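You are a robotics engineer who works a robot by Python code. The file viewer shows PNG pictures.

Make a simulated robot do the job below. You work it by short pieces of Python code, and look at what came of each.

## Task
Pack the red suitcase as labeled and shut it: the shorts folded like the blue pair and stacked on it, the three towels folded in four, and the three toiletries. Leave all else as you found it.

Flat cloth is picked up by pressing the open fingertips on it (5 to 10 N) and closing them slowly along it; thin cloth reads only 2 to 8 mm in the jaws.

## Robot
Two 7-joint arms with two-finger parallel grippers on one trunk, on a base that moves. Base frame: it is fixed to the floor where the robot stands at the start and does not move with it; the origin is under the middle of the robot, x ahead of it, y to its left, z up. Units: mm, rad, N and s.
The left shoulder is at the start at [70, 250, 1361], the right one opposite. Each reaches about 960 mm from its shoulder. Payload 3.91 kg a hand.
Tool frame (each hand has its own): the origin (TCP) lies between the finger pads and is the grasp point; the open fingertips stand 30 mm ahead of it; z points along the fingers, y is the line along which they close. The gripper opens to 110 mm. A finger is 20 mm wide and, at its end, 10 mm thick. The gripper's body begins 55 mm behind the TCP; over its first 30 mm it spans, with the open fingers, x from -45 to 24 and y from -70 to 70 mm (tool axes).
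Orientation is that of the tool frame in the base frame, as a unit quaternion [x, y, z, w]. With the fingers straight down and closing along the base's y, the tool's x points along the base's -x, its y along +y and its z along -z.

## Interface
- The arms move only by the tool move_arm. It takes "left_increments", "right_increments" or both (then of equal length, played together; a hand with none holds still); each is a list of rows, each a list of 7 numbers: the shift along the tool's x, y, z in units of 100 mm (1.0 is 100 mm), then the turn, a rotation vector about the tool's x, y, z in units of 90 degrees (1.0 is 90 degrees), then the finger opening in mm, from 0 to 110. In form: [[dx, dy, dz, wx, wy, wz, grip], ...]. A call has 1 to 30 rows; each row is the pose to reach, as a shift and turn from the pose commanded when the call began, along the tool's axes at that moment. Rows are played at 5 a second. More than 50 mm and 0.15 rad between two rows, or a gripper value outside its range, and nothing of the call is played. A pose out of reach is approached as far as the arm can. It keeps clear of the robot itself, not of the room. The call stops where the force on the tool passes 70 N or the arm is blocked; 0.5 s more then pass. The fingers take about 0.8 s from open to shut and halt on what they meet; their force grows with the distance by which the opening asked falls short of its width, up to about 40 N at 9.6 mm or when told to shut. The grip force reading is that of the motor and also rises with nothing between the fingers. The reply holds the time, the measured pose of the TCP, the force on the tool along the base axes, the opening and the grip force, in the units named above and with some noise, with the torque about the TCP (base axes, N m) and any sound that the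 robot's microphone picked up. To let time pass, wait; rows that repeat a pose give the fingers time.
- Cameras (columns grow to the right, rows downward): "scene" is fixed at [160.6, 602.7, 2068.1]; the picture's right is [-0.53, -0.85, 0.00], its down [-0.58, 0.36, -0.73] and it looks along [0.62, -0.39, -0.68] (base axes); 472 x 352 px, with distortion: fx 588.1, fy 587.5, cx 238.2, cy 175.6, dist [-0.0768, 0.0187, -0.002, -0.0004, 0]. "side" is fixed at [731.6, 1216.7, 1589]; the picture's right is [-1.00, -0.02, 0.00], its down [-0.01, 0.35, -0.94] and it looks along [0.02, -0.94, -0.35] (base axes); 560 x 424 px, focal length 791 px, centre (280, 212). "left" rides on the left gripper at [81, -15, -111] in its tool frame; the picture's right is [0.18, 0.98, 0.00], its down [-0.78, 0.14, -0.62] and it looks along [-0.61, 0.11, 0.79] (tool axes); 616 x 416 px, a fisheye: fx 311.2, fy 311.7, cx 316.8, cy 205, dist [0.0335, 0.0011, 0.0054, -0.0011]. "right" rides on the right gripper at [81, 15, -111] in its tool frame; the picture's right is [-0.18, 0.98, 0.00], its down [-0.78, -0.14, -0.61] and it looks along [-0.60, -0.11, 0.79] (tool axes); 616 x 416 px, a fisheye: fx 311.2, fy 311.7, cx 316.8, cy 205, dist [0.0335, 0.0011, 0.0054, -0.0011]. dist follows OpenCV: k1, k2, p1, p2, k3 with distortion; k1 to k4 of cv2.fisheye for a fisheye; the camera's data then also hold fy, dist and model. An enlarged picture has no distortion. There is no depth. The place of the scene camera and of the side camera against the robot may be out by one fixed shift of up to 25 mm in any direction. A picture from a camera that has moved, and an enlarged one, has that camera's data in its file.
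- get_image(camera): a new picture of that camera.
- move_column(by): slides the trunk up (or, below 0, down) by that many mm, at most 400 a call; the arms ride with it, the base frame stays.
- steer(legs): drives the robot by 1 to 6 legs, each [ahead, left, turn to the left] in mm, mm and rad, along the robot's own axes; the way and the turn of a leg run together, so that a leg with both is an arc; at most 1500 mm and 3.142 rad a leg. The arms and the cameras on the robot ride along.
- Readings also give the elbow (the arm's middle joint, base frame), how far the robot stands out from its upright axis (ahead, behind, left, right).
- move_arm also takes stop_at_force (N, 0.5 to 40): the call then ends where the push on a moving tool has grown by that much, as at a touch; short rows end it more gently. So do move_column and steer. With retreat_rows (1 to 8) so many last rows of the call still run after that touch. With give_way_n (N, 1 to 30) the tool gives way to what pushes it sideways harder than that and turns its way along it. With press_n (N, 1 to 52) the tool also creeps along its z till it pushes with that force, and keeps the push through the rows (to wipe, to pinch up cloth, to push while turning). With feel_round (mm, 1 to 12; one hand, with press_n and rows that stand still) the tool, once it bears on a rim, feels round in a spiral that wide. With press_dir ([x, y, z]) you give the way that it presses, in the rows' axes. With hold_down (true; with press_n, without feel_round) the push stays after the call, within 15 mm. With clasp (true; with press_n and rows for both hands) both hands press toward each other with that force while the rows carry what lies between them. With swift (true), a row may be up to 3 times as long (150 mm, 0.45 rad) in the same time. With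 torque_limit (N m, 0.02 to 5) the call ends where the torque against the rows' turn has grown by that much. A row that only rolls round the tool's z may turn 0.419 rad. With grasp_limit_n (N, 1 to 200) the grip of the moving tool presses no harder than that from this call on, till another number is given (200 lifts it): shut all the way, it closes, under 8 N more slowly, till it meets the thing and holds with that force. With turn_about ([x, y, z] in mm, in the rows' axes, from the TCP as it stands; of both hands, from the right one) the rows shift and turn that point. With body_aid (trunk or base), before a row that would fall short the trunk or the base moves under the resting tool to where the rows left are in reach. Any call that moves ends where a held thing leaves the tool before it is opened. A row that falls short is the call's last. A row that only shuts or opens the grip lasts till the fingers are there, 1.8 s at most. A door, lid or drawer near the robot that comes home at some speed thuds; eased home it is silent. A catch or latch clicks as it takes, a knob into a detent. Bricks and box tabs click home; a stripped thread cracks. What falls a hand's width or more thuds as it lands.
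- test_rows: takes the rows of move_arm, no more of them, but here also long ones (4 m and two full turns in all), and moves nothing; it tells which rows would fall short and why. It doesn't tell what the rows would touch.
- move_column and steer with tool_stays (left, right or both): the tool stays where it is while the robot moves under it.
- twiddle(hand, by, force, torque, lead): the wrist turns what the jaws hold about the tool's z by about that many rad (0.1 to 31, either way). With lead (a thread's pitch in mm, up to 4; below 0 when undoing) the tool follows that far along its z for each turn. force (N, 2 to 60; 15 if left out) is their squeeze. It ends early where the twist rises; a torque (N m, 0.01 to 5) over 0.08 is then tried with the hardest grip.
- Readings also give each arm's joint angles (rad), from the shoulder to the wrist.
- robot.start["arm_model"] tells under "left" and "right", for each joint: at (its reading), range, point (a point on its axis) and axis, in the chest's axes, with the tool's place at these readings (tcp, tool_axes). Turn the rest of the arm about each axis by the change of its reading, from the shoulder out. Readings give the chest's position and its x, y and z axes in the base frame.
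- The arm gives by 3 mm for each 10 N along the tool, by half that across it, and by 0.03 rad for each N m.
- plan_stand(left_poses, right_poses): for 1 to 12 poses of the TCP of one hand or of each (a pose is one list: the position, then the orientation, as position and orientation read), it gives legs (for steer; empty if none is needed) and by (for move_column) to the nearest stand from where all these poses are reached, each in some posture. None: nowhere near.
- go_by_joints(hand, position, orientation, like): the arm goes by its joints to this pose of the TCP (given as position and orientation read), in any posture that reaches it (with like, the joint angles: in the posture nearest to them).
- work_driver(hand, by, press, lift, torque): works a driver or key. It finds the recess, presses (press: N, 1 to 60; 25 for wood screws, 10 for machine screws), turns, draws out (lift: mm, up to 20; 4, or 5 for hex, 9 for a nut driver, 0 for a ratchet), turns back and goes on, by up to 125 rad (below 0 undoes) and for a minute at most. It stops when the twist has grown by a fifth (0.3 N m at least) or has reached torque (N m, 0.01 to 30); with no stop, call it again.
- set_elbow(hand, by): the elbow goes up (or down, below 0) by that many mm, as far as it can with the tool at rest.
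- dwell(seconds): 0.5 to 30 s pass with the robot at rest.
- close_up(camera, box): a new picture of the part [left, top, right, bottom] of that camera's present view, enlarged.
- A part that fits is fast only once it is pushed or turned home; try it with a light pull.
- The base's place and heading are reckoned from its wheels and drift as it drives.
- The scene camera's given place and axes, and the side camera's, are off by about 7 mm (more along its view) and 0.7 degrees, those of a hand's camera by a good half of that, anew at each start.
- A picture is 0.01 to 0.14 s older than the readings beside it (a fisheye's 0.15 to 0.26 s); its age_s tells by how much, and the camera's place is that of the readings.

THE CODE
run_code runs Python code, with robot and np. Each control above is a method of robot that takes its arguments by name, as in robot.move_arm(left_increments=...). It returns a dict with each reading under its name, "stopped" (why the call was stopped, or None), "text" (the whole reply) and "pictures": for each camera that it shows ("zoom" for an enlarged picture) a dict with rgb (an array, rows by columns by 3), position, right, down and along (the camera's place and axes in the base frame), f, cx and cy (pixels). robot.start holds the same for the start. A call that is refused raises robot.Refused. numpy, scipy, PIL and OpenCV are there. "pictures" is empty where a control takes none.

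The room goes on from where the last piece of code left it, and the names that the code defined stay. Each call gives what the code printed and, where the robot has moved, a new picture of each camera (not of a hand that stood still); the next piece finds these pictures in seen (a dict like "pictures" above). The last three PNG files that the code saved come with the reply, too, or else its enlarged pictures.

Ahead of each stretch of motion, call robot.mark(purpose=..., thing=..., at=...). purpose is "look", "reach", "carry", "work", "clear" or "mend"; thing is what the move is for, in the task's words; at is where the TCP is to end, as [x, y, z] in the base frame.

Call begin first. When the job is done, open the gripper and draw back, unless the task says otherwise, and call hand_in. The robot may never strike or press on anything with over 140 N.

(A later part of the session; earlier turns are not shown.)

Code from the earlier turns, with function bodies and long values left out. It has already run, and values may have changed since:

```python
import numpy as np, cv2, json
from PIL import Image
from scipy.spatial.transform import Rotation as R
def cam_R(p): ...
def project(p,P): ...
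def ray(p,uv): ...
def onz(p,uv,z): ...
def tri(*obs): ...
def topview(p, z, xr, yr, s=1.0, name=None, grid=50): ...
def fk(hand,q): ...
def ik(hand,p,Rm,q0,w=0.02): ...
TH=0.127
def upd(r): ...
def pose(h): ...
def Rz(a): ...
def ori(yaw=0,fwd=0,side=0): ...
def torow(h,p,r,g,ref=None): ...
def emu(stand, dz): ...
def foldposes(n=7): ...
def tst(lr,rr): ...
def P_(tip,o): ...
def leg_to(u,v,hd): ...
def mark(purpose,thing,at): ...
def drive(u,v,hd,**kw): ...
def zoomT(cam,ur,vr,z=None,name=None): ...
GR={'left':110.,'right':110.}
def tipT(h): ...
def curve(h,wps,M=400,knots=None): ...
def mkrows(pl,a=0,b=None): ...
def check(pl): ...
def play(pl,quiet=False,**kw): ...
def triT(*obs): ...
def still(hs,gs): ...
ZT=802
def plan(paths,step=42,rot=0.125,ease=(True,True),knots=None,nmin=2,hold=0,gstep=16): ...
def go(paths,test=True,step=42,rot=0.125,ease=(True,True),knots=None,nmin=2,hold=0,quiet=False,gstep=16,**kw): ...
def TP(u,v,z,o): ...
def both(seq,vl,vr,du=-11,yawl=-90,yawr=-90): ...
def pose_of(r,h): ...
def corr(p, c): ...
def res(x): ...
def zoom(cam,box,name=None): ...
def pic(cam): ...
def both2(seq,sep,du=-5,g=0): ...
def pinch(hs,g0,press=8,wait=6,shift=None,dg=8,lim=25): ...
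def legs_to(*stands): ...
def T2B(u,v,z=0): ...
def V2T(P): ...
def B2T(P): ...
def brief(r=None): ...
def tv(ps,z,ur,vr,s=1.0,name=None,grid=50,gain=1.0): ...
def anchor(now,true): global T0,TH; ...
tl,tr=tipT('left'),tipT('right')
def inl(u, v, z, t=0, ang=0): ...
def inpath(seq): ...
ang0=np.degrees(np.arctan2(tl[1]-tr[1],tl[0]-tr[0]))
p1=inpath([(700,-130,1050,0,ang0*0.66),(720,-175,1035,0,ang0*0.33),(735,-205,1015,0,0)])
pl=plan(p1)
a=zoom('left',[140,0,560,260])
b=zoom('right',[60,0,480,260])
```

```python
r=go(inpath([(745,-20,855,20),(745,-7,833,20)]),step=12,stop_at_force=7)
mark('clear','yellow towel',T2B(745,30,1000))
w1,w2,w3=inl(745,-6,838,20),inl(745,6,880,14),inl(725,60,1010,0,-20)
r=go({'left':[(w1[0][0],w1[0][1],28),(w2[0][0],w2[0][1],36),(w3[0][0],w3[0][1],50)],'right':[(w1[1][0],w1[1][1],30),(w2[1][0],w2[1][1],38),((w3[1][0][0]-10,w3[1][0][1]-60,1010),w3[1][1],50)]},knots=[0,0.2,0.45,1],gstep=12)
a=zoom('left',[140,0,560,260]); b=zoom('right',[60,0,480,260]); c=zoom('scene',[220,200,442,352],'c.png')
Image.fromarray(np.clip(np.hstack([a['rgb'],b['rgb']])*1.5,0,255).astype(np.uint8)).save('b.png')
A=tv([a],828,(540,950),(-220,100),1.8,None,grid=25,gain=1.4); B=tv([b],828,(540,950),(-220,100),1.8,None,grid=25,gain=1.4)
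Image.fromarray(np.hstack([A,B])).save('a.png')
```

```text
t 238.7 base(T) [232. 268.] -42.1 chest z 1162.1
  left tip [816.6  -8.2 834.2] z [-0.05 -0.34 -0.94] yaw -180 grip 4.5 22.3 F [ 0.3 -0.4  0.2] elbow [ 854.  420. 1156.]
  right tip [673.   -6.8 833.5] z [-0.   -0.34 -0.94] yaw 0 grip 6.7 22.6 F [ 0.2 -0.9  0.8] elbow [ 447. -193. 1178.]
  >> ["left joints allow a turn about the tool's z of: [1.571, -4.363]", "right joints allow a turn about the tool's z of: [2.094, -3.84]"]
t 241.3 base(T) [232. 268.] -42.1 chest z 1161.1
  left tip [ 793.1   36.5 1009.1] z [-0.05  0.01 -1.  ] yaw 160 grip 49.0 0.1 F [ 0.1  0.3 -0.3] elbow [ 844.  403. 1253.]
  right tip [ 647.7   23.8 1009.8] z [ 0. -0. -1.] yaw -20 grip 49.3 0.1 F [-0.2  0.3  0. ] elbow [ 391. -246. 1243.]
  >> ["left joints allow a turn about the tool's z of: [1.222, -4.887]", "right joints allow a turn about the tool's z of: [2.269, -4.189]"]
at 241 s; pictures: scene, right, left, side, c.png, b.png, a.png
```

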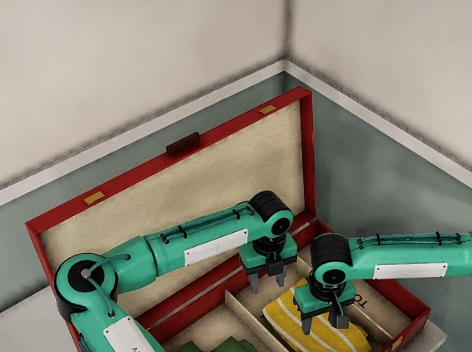

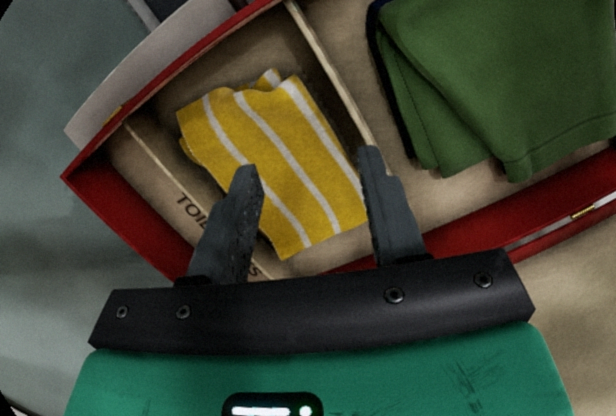

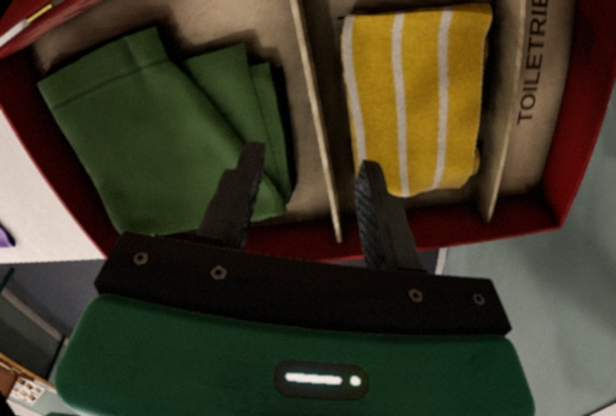

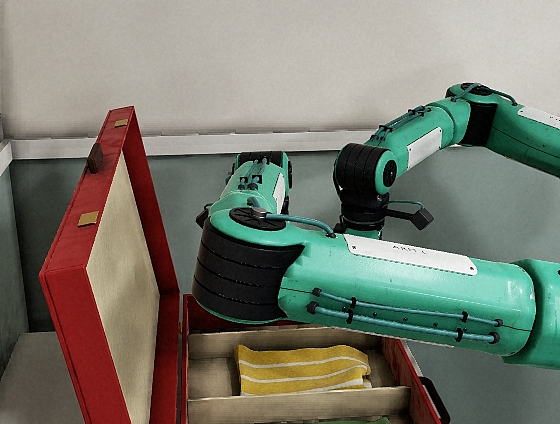

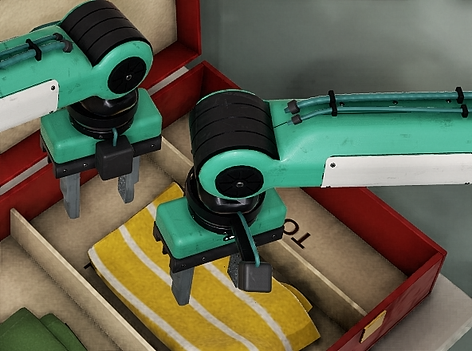

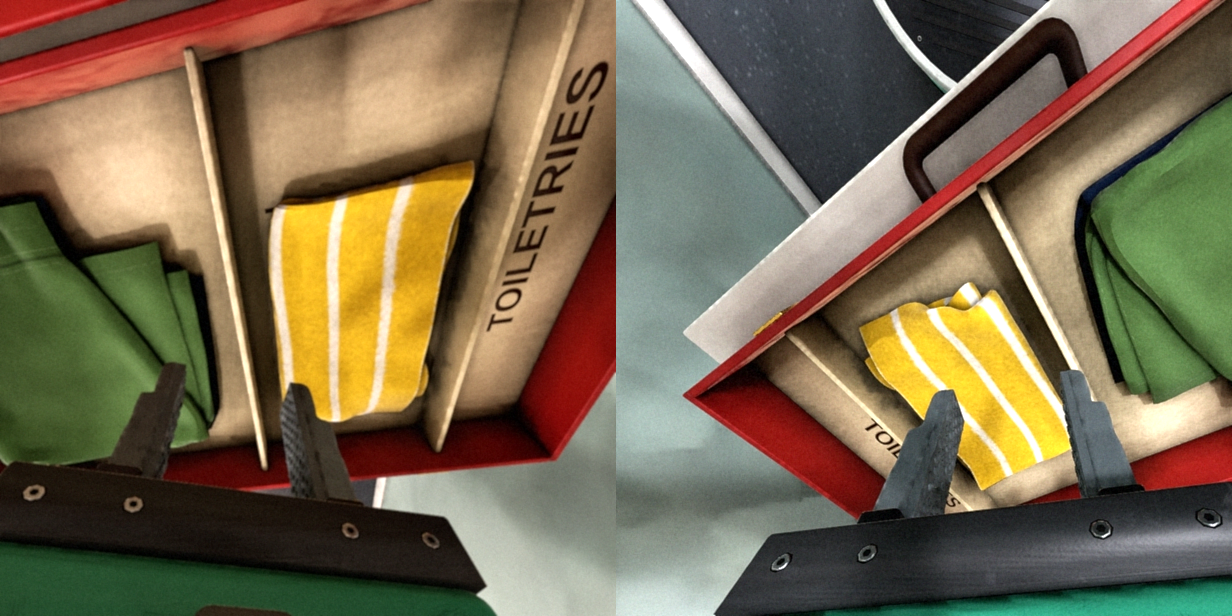

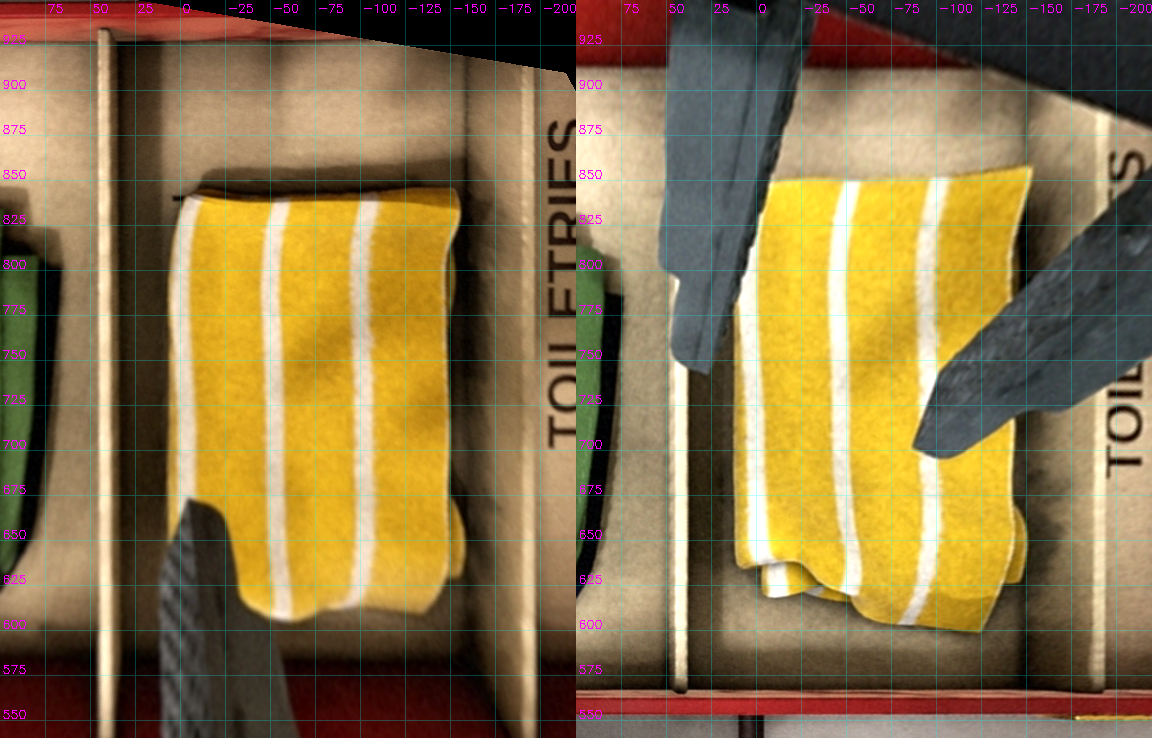

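```python
sd=zoom('side',[215,325,395,410],'a.png')
print(triT((a,(474,162)),(b,(984-616,489))), triT((a,(418,405)),(b,(860-616,326))))
```

```text
(array([ 846.5, -142.7,  841.5]), [3.0, 3.0]) (array([ 599.8, -153.2,  801.8]), [13.2, 13.2])
at 241 s; pictures: a.png
```

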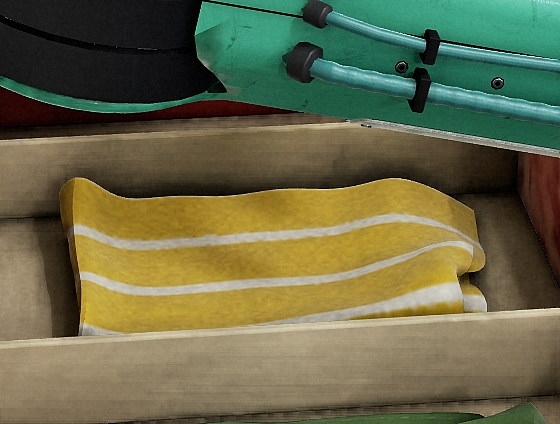

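```python
mark('reach','teal towel',T2B(760,1500,ZT+32))
r=upd(robot.steer(legs=legs_to((190,560,0),(190,1300,0)))); brief(r)
a=zoom('left',[20,0,600,260]); b=zoom('right',[20,0,600,260])
A=tv([a],ZT+4,(450,1300),(1000,1750),0.9,None,grid=50,gain=1.1); B=tv([b],ZT+4,(450,1300),(1000,1750),0.9,None,grid=50,gain=1.1)
Image.fromarray(np.hstack([A,B])).save('a.png')
```

```text
t 247.3 base(T) [ 207. 1275.] -1.0 chest z 1161.0
  left tip [ 777.8 1466.7 1009.6] z [-0.05 -0.03 -1.  ] yaw -159 grip 49.0 0.1 F [-0.  -0.1  0.5] elbow [ 575. 1778. 1254.]
  right tip [ 676.7 1361.5 1010.5] z [ 0.  0. -1.] yaw 21 grip 49.3 0.0 F [-0.3 -0.1  0.1] elbow [ 662.  991. 1243.]
at 247 s; pictures: scene, right, left, side, a.png
```

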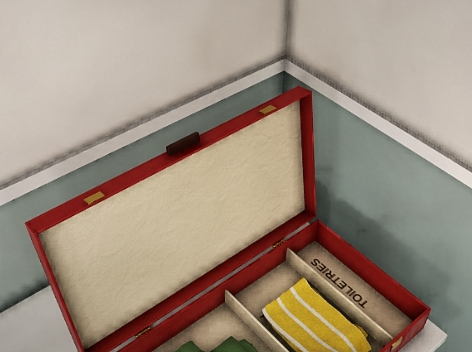

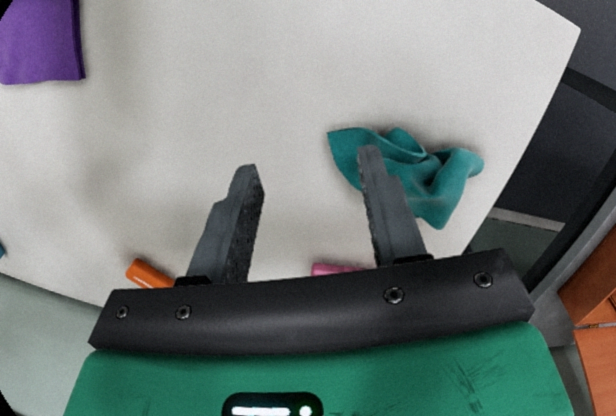

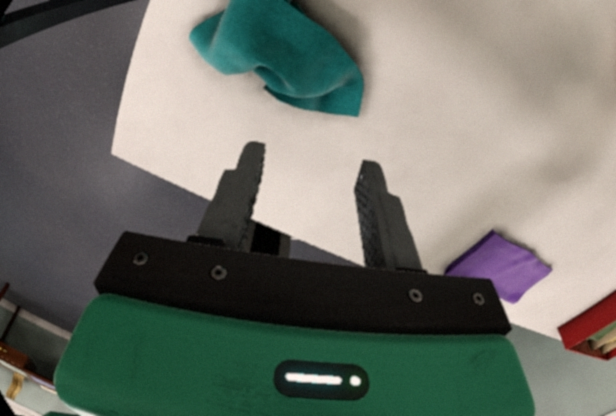

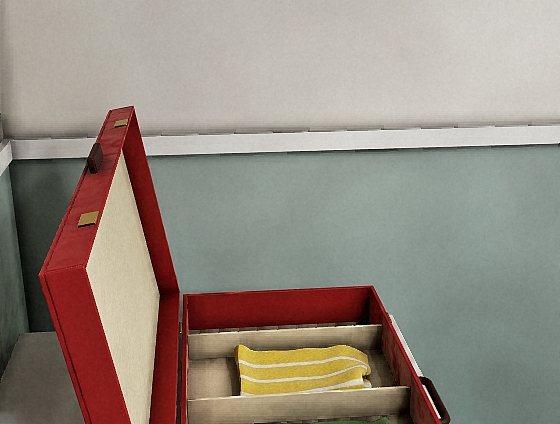

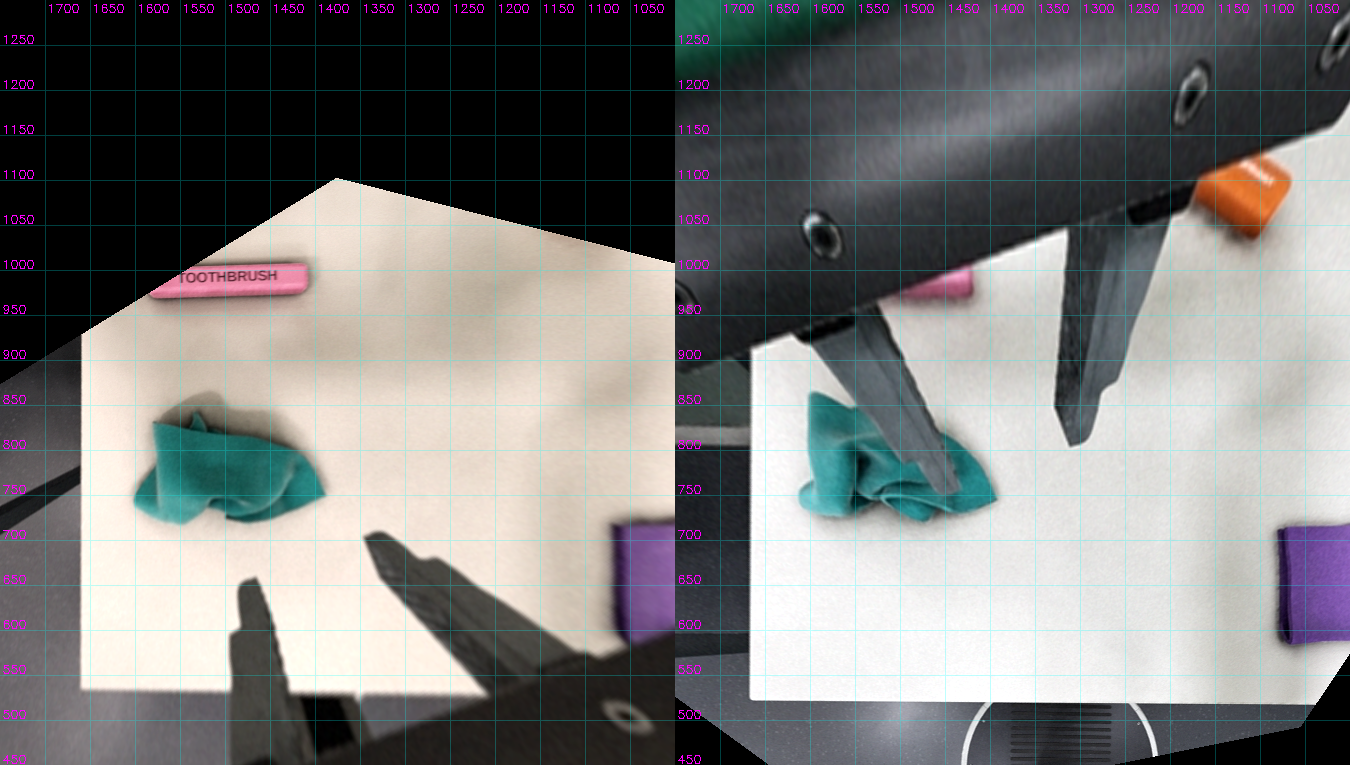

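```python
ta=zoom('left',[175,0,385,130]); tb=zoom('right',[320,100,495,240])
def enh(im,g=1.6): return np.clip(255*(im/255.*g)**0.85,0,255).astype(np.uint8)
Image.fromarray(enh(ta['rgb'])).resize((1000,1000),Image.LANCZOS).save('a.png')
Image.fromarray(enh(tb['rgb'])).resize((1000,1000),Image.LANCZOS).save('b.png')
```

```text
at 247 s; pictures: a.png, b.png
```

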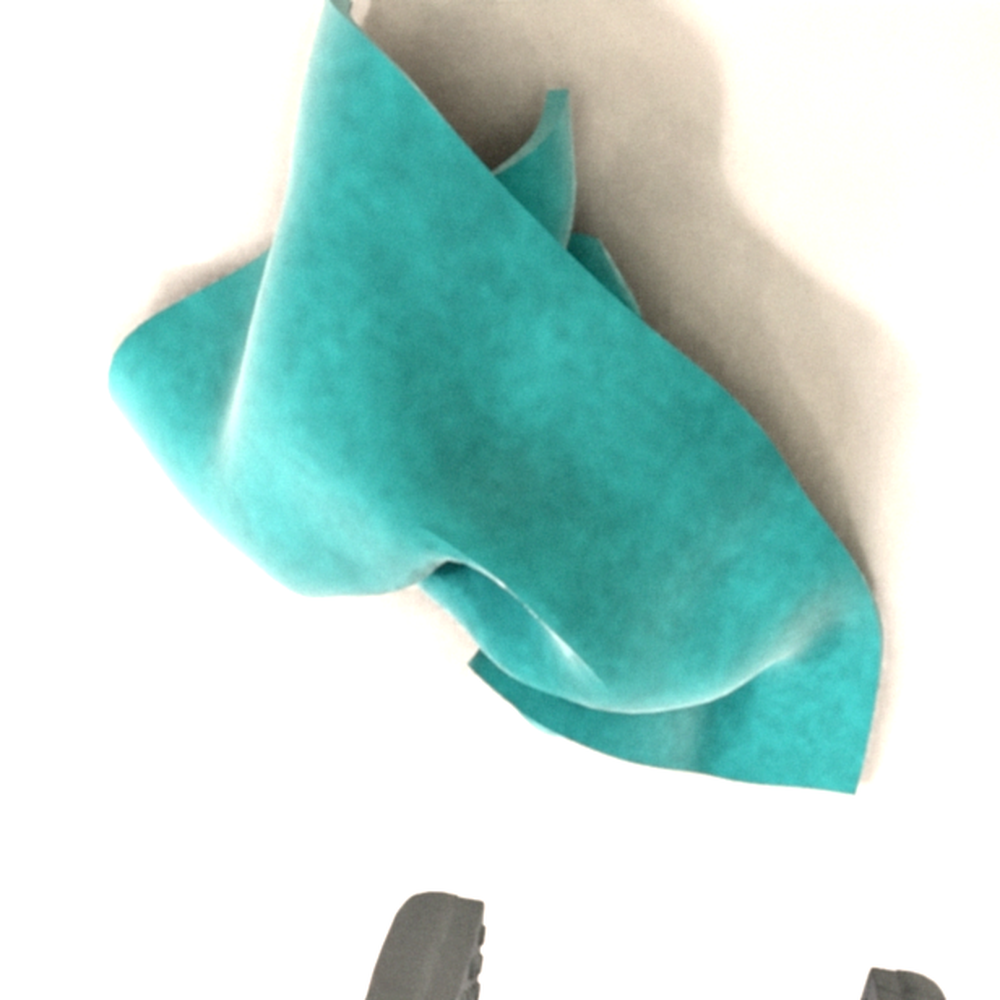

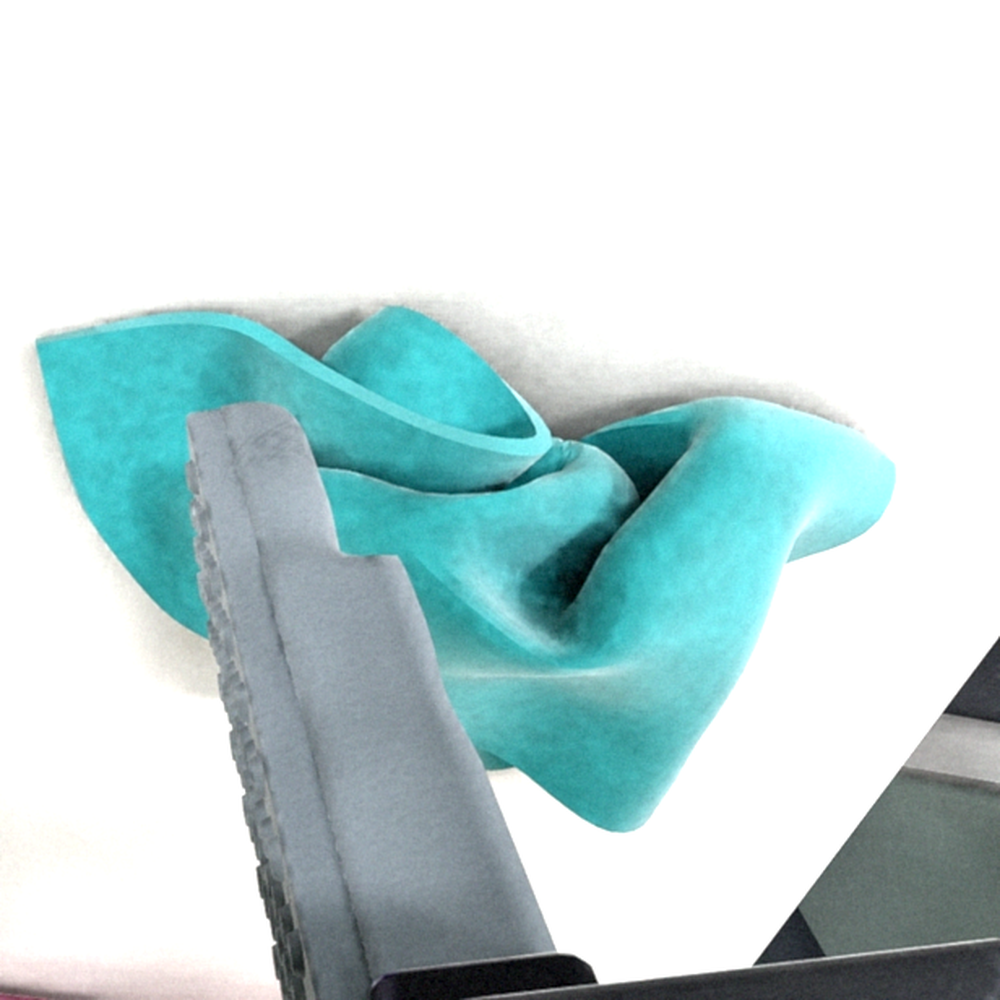

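```python
tc=zoom('left',[180,0,320,6]); Image.fromarray(enh(tc['rgb'],1.4)).resize((1000,1000),Image.LANCZOS).save('a.png')
k=616/1000
print('C1',triT((ta,(857*k,792*k)),(tb,(37*k,342*k))))
print('curl',triT((ta,(330*k,0)),(tb,(625*k,830*k))))
print('hairpin',triT((ta,(470*k,662*k)),(tb,(548*k,440*k))))
```

```text
C1 (array([ 748.3, 1390.2,  805.9]), [4.0, 4.0])
curl (array([ 834. , 1571.3,  844.2]), [0.6, 0.6])
hairpin (array([ 734.7, 1503.3,  836.4]), [3.4, 3.4])
at 247 s; pictures: a.png
```

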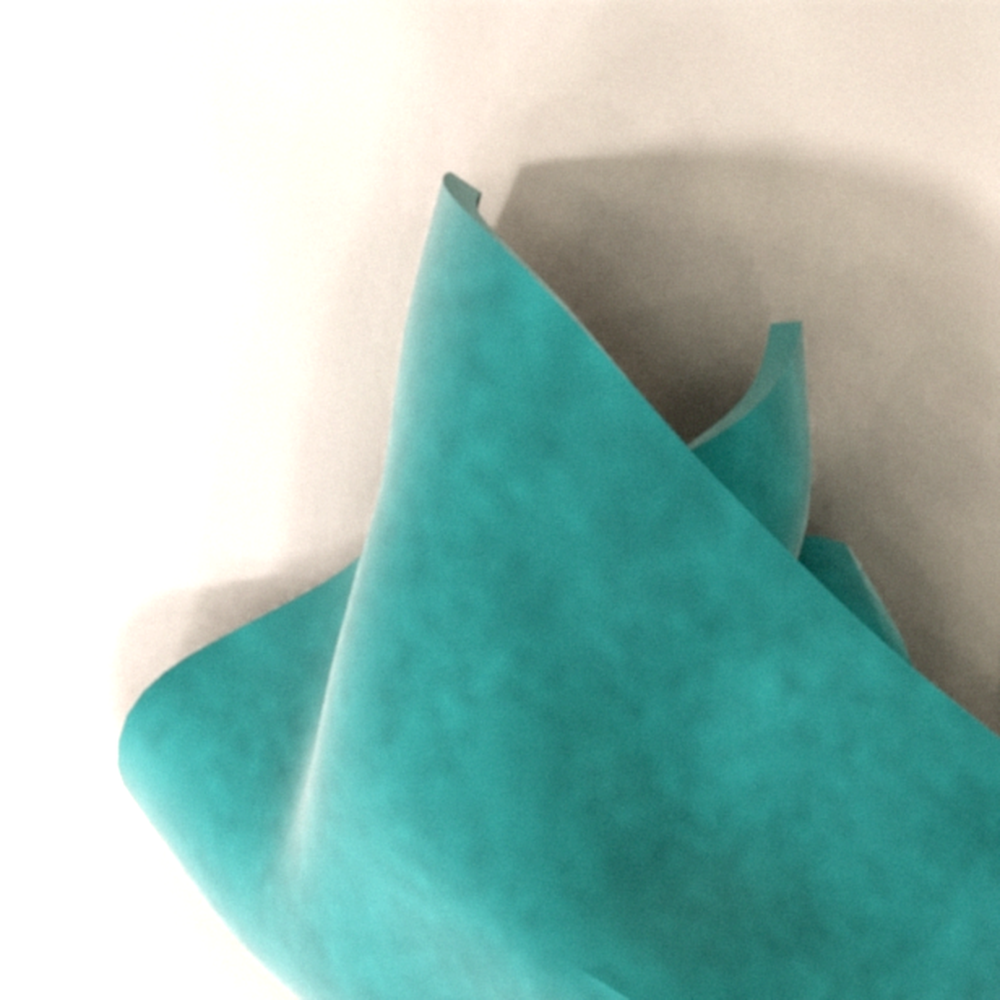

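```python
mark('reach','teal towel',T2B(840,1575,840))
oL=ori(-180,35); zl_=V2T(oL.apply([0,0,1])); print(zl_)
tipL=np.array([822,1575,814.]); preL=tipL-55*zl_
r=go({'left':[((850,1540,950),ori(-175,20),36),(tuple(preL),oL,32)],'right':[((735,1395,930),ori(55),54),((755,1410,870),ori(67),56)]},knots=[0,0.55,1],step=36)
a=zoom('left',[210,60,420,250]); b=zoom('right',[200,40,440,260])
Image.fromarray(enh(np.hstack([a['rgb'],b['rgb']]),1.3)).save('b.png')
tv([b],ZT+5,(690,850),(1350,1510),4,'a.png',grid=10,gain=1.3)
```

```text
[-5.73576436e-01 -2.08166817e-17 -8.19152044e-01]
t 249.6 base(T) [ 207. 1275.] -1.0 chest z 1162.0
  left tip [ 854.2 1575.6  858.5] z [-0.57  0.   -0.82] yaw 180 grip 33.0 0.1 F [ 0.5  0.1 -0.3] elbow [ 640. 1698. 1144.]
  right tip [ 755.7 1411.1  870.1] z [ 0. -0. -1.] yaw 67 grip 55.4 0.0 F [-0.3 -0.1  0.1] elbow [ 670. 1053. 1151.]
  >> ["left joints allow a turn about the tool's z of: [0.175, -5.934]", "right joints allow a turn about the tool's z of: [2.793, -3.142]"]
at 250 s; pictures: scene, right, left, side, b.png, a.png
```

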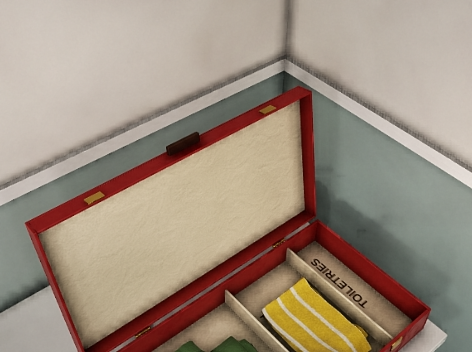

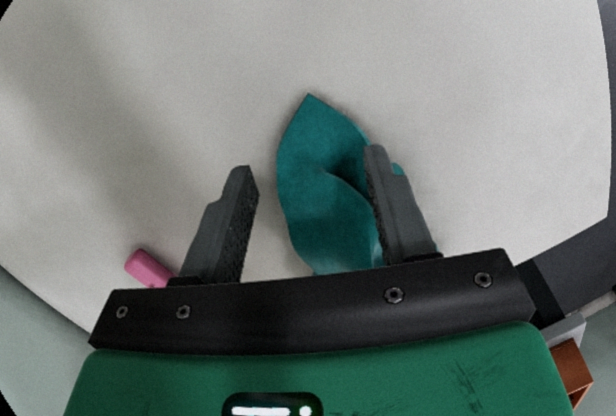

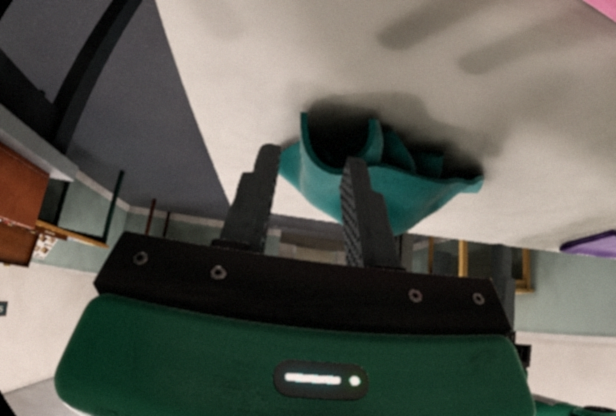

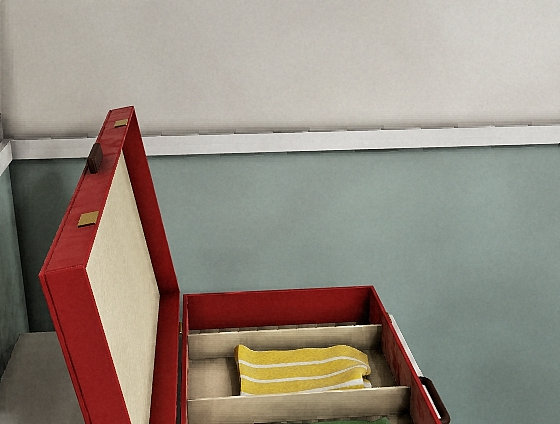

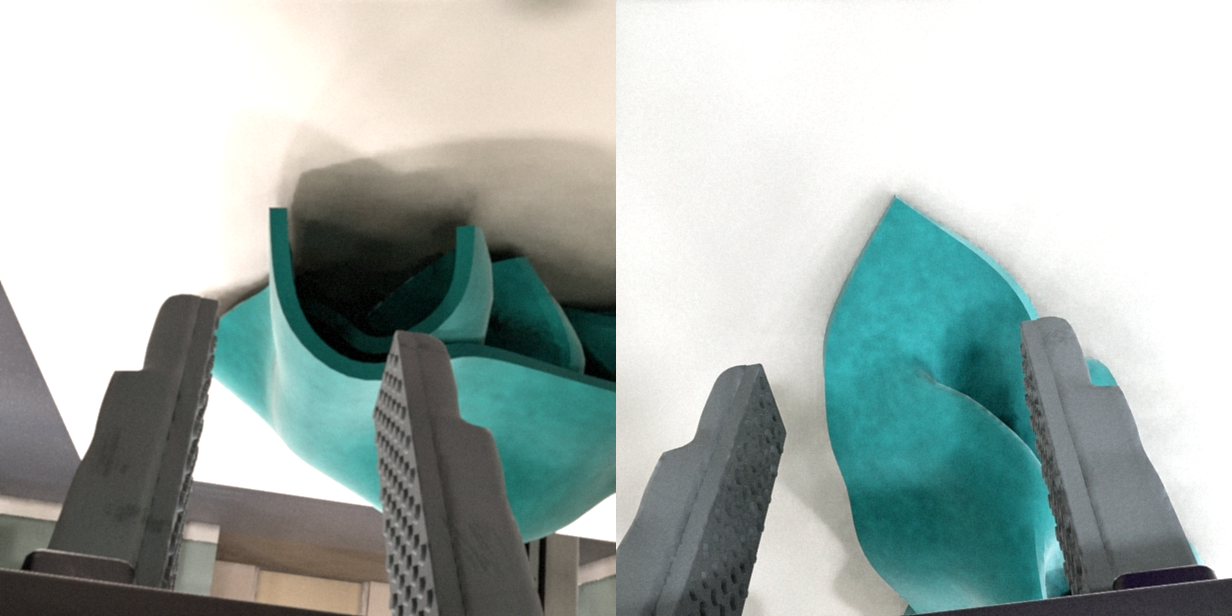

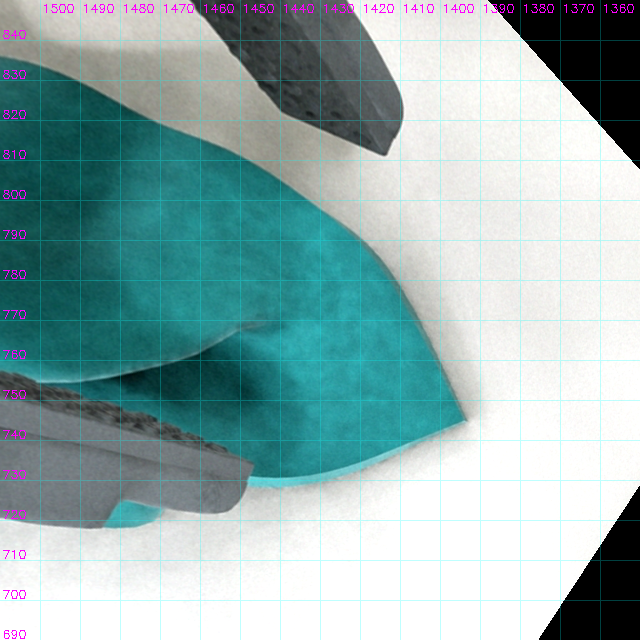

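```python
C2,e=triT((a,(278,208)),(tc,(478*k,195*k))); print(C2,e)
top,e=triT((a,(325,365)),(tc,(455*k,185*k))); print(top,e)
print('C3',triT((a,(465,226)),(tc,(786*k,322*k))))
```

```text
[ 832.  1578.5  809.2] [3.0, 3.0]
[ 835.3 1568.2  850.5] [1.7, 1.7]
C3 (array([ 842.2, 1535.9,  812.2]), [2.5, 2.5])
at 250 s; pictures: none, as the robot has not moved
```

```python
r=go({'left':[((838,1578,841),oL,28),((819,1578,814.5),oL,28)],'right':[((753,1412,840),ori(68),60),((752.5,1412,806),ori(68),60)]},step=20,knots=[0,0.45,1])
mark('work','teal towel',T2B(836,1578,839))
r=upd(robot.move_arm(right_increments=[[0,0,0,0,0,0,g] for g in (60,60,60,60,50,40,30,20,0,0)],press_n=5,grasp_limit_n=25)); GR['right']=0.
r=upd(robot.move_arm(left_increments=[[0,0,0,0,0,0,g] for g in (16,0,0)],grasp_limit_n=25)); GR['left']=0.; brief(r)
a=zoom('left',[220,60,420,250]); b=zoom('right',[200,60,420,260])
Image.fromarray(enh(np.hstack([a['rgb'],b['rgb']]),1.3)).save('b.png')
```

```text
t 251.0 base(T) [ 207. 1275.] -1.0 chest z 1161.8
  left tip [ 818.7 1578.5  814.7] z [-0.57  0.   -0.82] yaw -180 grip 27.8 0.0 F [0.6 0.6 0.1] elbow [ 626. 1724. 1130.]
  right tip [ 752.4 1412.6  805.9] z [-0.  0. -1.] yaw 68 grip 59.2 0.1 F [-0.3 -0.2  0.2] elbow [ 667. 1061. 1116.]
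  >> ["left joints allow a turn about the tool's z of: [0.349, -5.76]", "right joints allow a turn about the tool's z of: [2.793, -3.142]"]
t 262.3 base(T) [ 207. 1275.] -1.0 chest z 1161.7
  left tip [ 818.7 1578.7  814.5] z [-0.58 -0.   -0.82] yaw -180 grip 0.0 18.0 F [0.4 0.6 0.1] elbow [ 626. 1723. 1128.]
  right tip [ 752.2 1412.3  802.9] z [-0.  0. -1.] yaw 68 grip 5.1 25.8 F [-1.3 -0.7  4.2] elbow [ 666. 1060. 1113.]
at 262 s; pictures: scene, right, left, side, b.png
```

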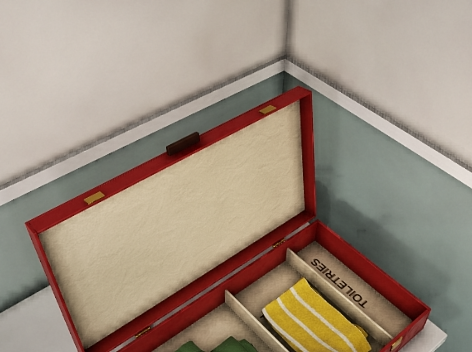

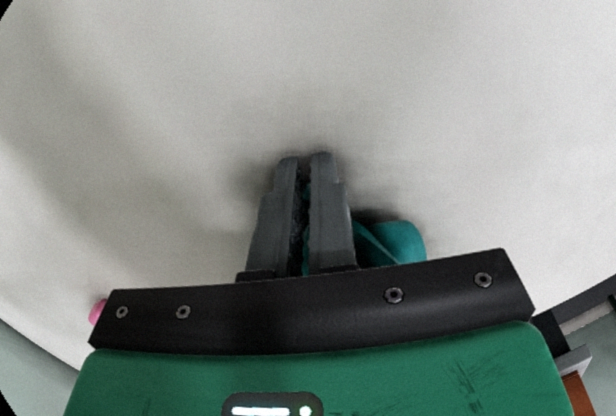

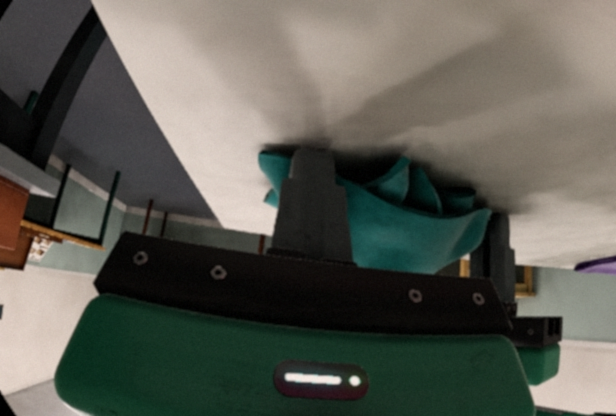

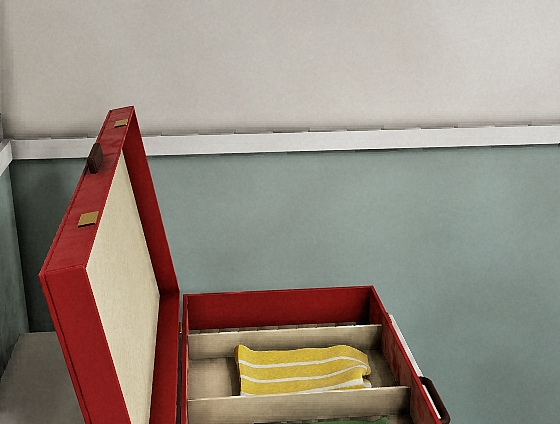

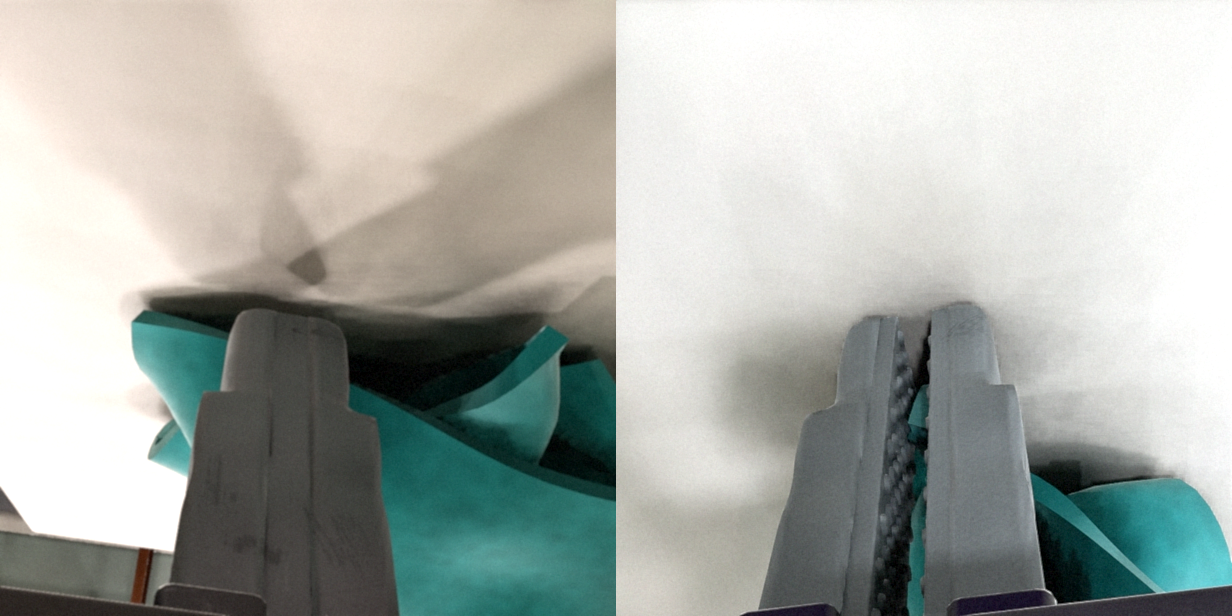

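```python
print(B2T(onz(a,(140,316),808)).round(),B2T(onz(a,(150,450),815)).round())
mark('mend','teal towel',T2B(800,1590,836))
r=go({'left':[((845,1580,850),oL,20),((815,1592,885),ori(-140,5),56)]},knots=[0,0.4,1],gstep=20)
a=zoom('left',[160,20,480,260]); Image.fromarray(enh(a['rgb'],1.3)).save('b.png')
tv([a],ZT+7,(690,890),(1480,1680),4,'a.png',grid=10,gain=1.3)
```

```text
[ 815. 1604.  808.] [ 753. 1602.  815.]
t 264.9 base(T) [ 207. 1275.] -1.0 chest z 1160.9
  left tip [ 814.1 1590.8  885.4] z [-0.07 -0.05 -1.  ] yaw -140 grip 57.0 0.1 F [ 0.2 -0.1  0.1] elbow [ 541. 1825. 1191.]
  right tip [ 752.2 1412.3  802.9] z [-0.  0. -1.] yaw 68 grip 5.1 25.1 F [-1.2 -0.9  4.1] elbow [ 666. 1059. 1112.]
  >> ["left joints allow a turn about the tool's z of: [1.222, -4.887]"]
at 265 s; pictures: scene, left, side, b.png, a.png
```

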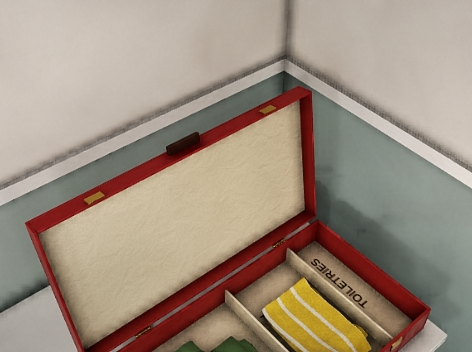

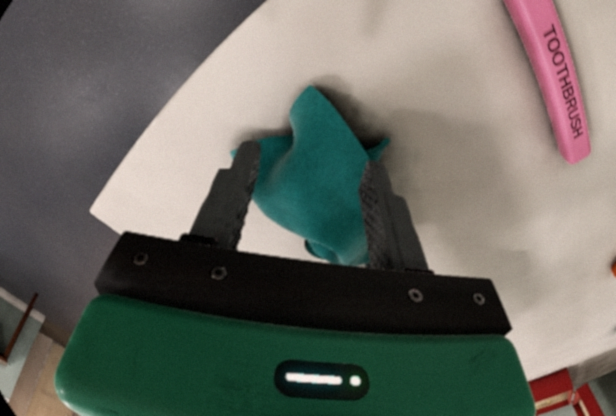

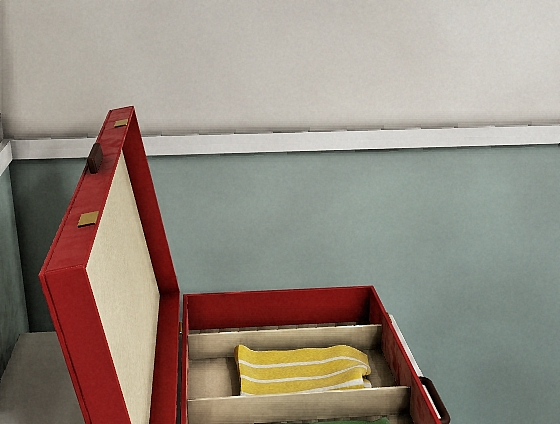

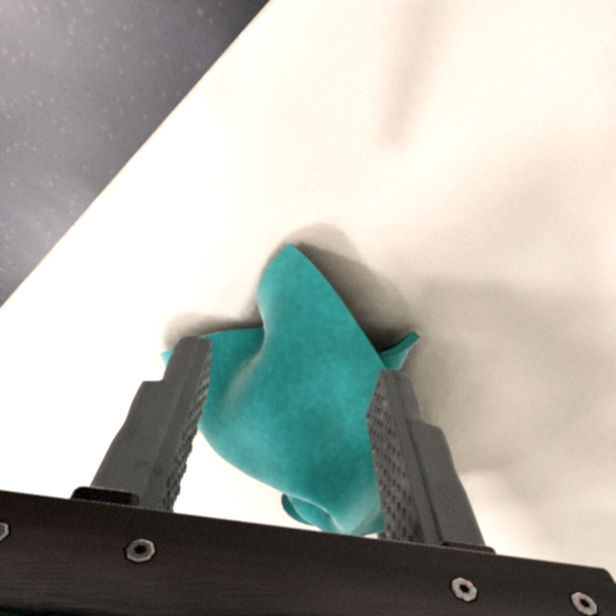

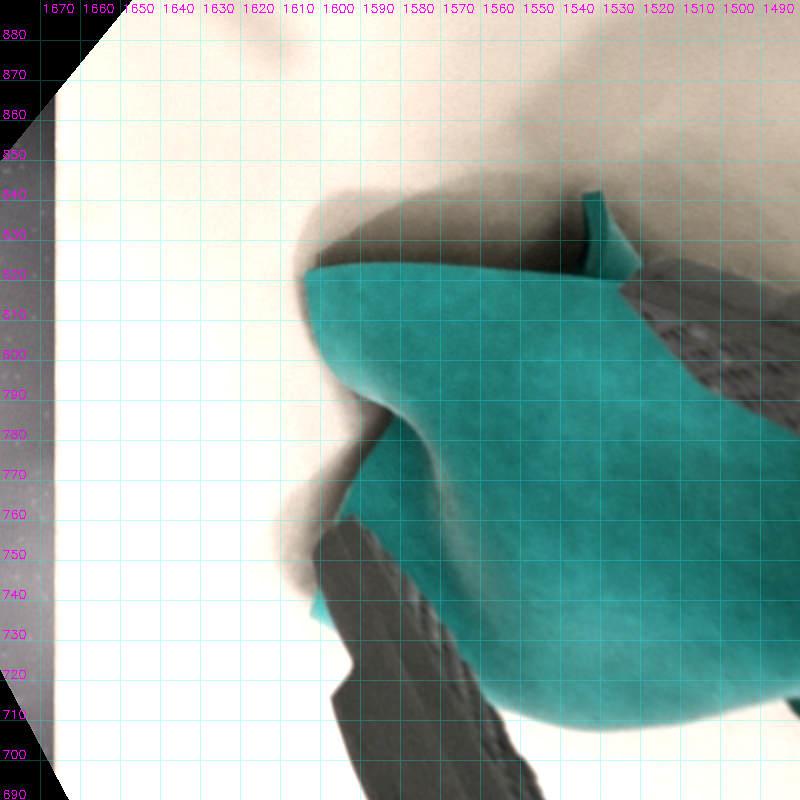

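```python
r=go({'left':[((811,1584,845),ori(-116),58),((810,1582,806),ori(-116),58)]},step=24)
r=upd(robot.move_arm(left_increments=[[0,0,0,0,0,0,g] for g in (42,24,0,0)],grasp_limit_n=25)); GR['left']=0.; brief(r)
a=zoom('left',[220,60,420,250]); Image.fromarray(enh(a['rgb'],1.3)).save('b.png')
```

```text
t 266.9 base(T) [ 207. 1275.] -1.0 chest z 1160.5
  left tip [ 810.4 1582.7  806.5] z [ 0.  0. -1.] yaw -116 grip 57.0 0.0 F [0.3 0.1 1.4] elbow [ 555. 1814. 1170.]
  right tip [ 752.2 1412.3  802.9] z [ 0.  0. -1.] yaw 68 grip 5.1 24.6 F [-1.1 -0.7  4.1] elbow [ 666. 1059. 1112.]
  >> ["left joints allow a turn about the tool's z of: [1.745, -4.189]"]
t 270.0 base(T) [ 207. 1275.] -1.0 chest z 1160.5
  left tip [ 810.9 1582.5  805.4] z [ 0.  0. -1.] yaw -116 grip 4.8 24.2 F [ 0.1  0.1 -0.1] elbow [ 555. 1814. 1169.]
  right tip [ 752.2 1412.3  802.9] z [-0.  0. -1.] yaw 68 grip 5.1 25.7 F [-1.2 -0.7  4.2] elbow [ 666. 1059. 1112.]
at 270 s; pictures: scene, left, side, b.png
```

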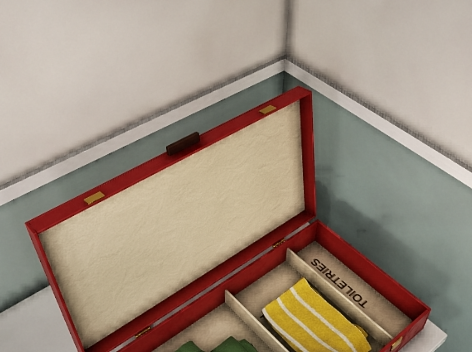

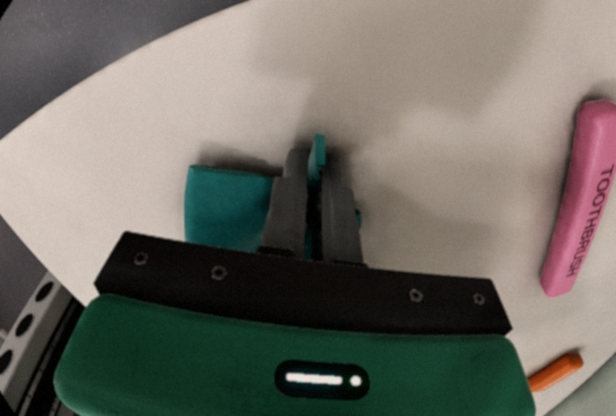

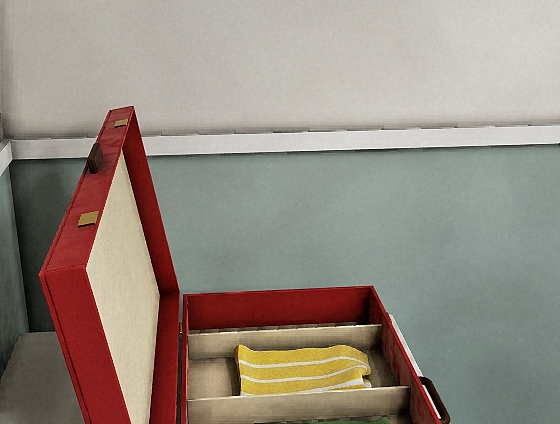

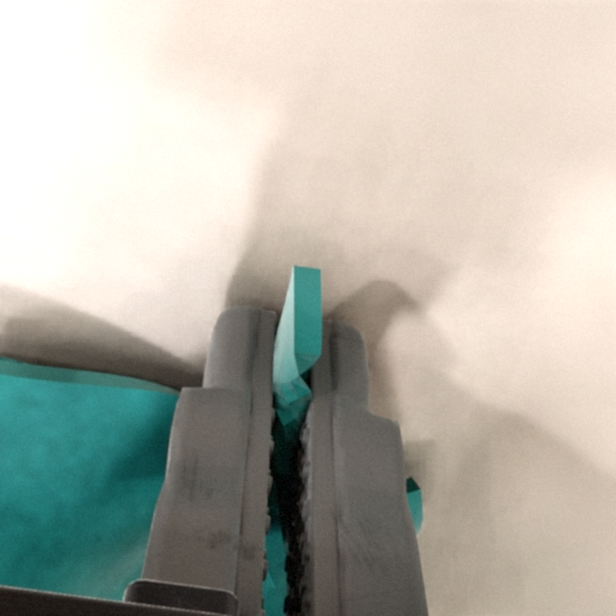

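```python
mark('work','teal towel',T2B(860,1450,845))
r=go({'left':[((800,1580,900),ori(-112),0),((720,1520,1060),ori(-105),0),((620,1452,1110),ori(-105),0)],
      'right':[((755,1395,900),ori(76),0),((705,1312,1060),ori(95),0),((615,1238,1110),ori(105),0)]},knots=[0,0.25,0.7,1],step=30,hold=3)
a=zoom('left',[200,0,440,240]); b=zoom('right',[190,0,430,240])
Image.fromarray(enh(np.hstack([a['rgb'],b['rgb']]),1.2)).save('a.png')
```

```text
t 273.9 base(T) [ 207. 1275.] -1.0 chest z 1161.8
  left tip [ 619.6 1450.  1111.8] z [-0.   -0.01 -1.  ] yaw -105 grip 4.5 23.9 F [  0.4 -14.8  -2.1] elbow [ 515. 1808. 1317.]
  right tip [ 614.9 1241.8 1110.8] z [ 0.    0.01 -1.  ] yaw 105 grip 5.1 25.1 F [ 0.  15.4  1.5] elbow [ 625.  872. 1275.]
  >> ["left joints allow a turn about the tool's z of: [2.618, -3.84]", "right joints allow a turn about the tool's z of: [4.014, -2.793]"]
at 274 s; pictures: scene, right, left, side, a.png
```

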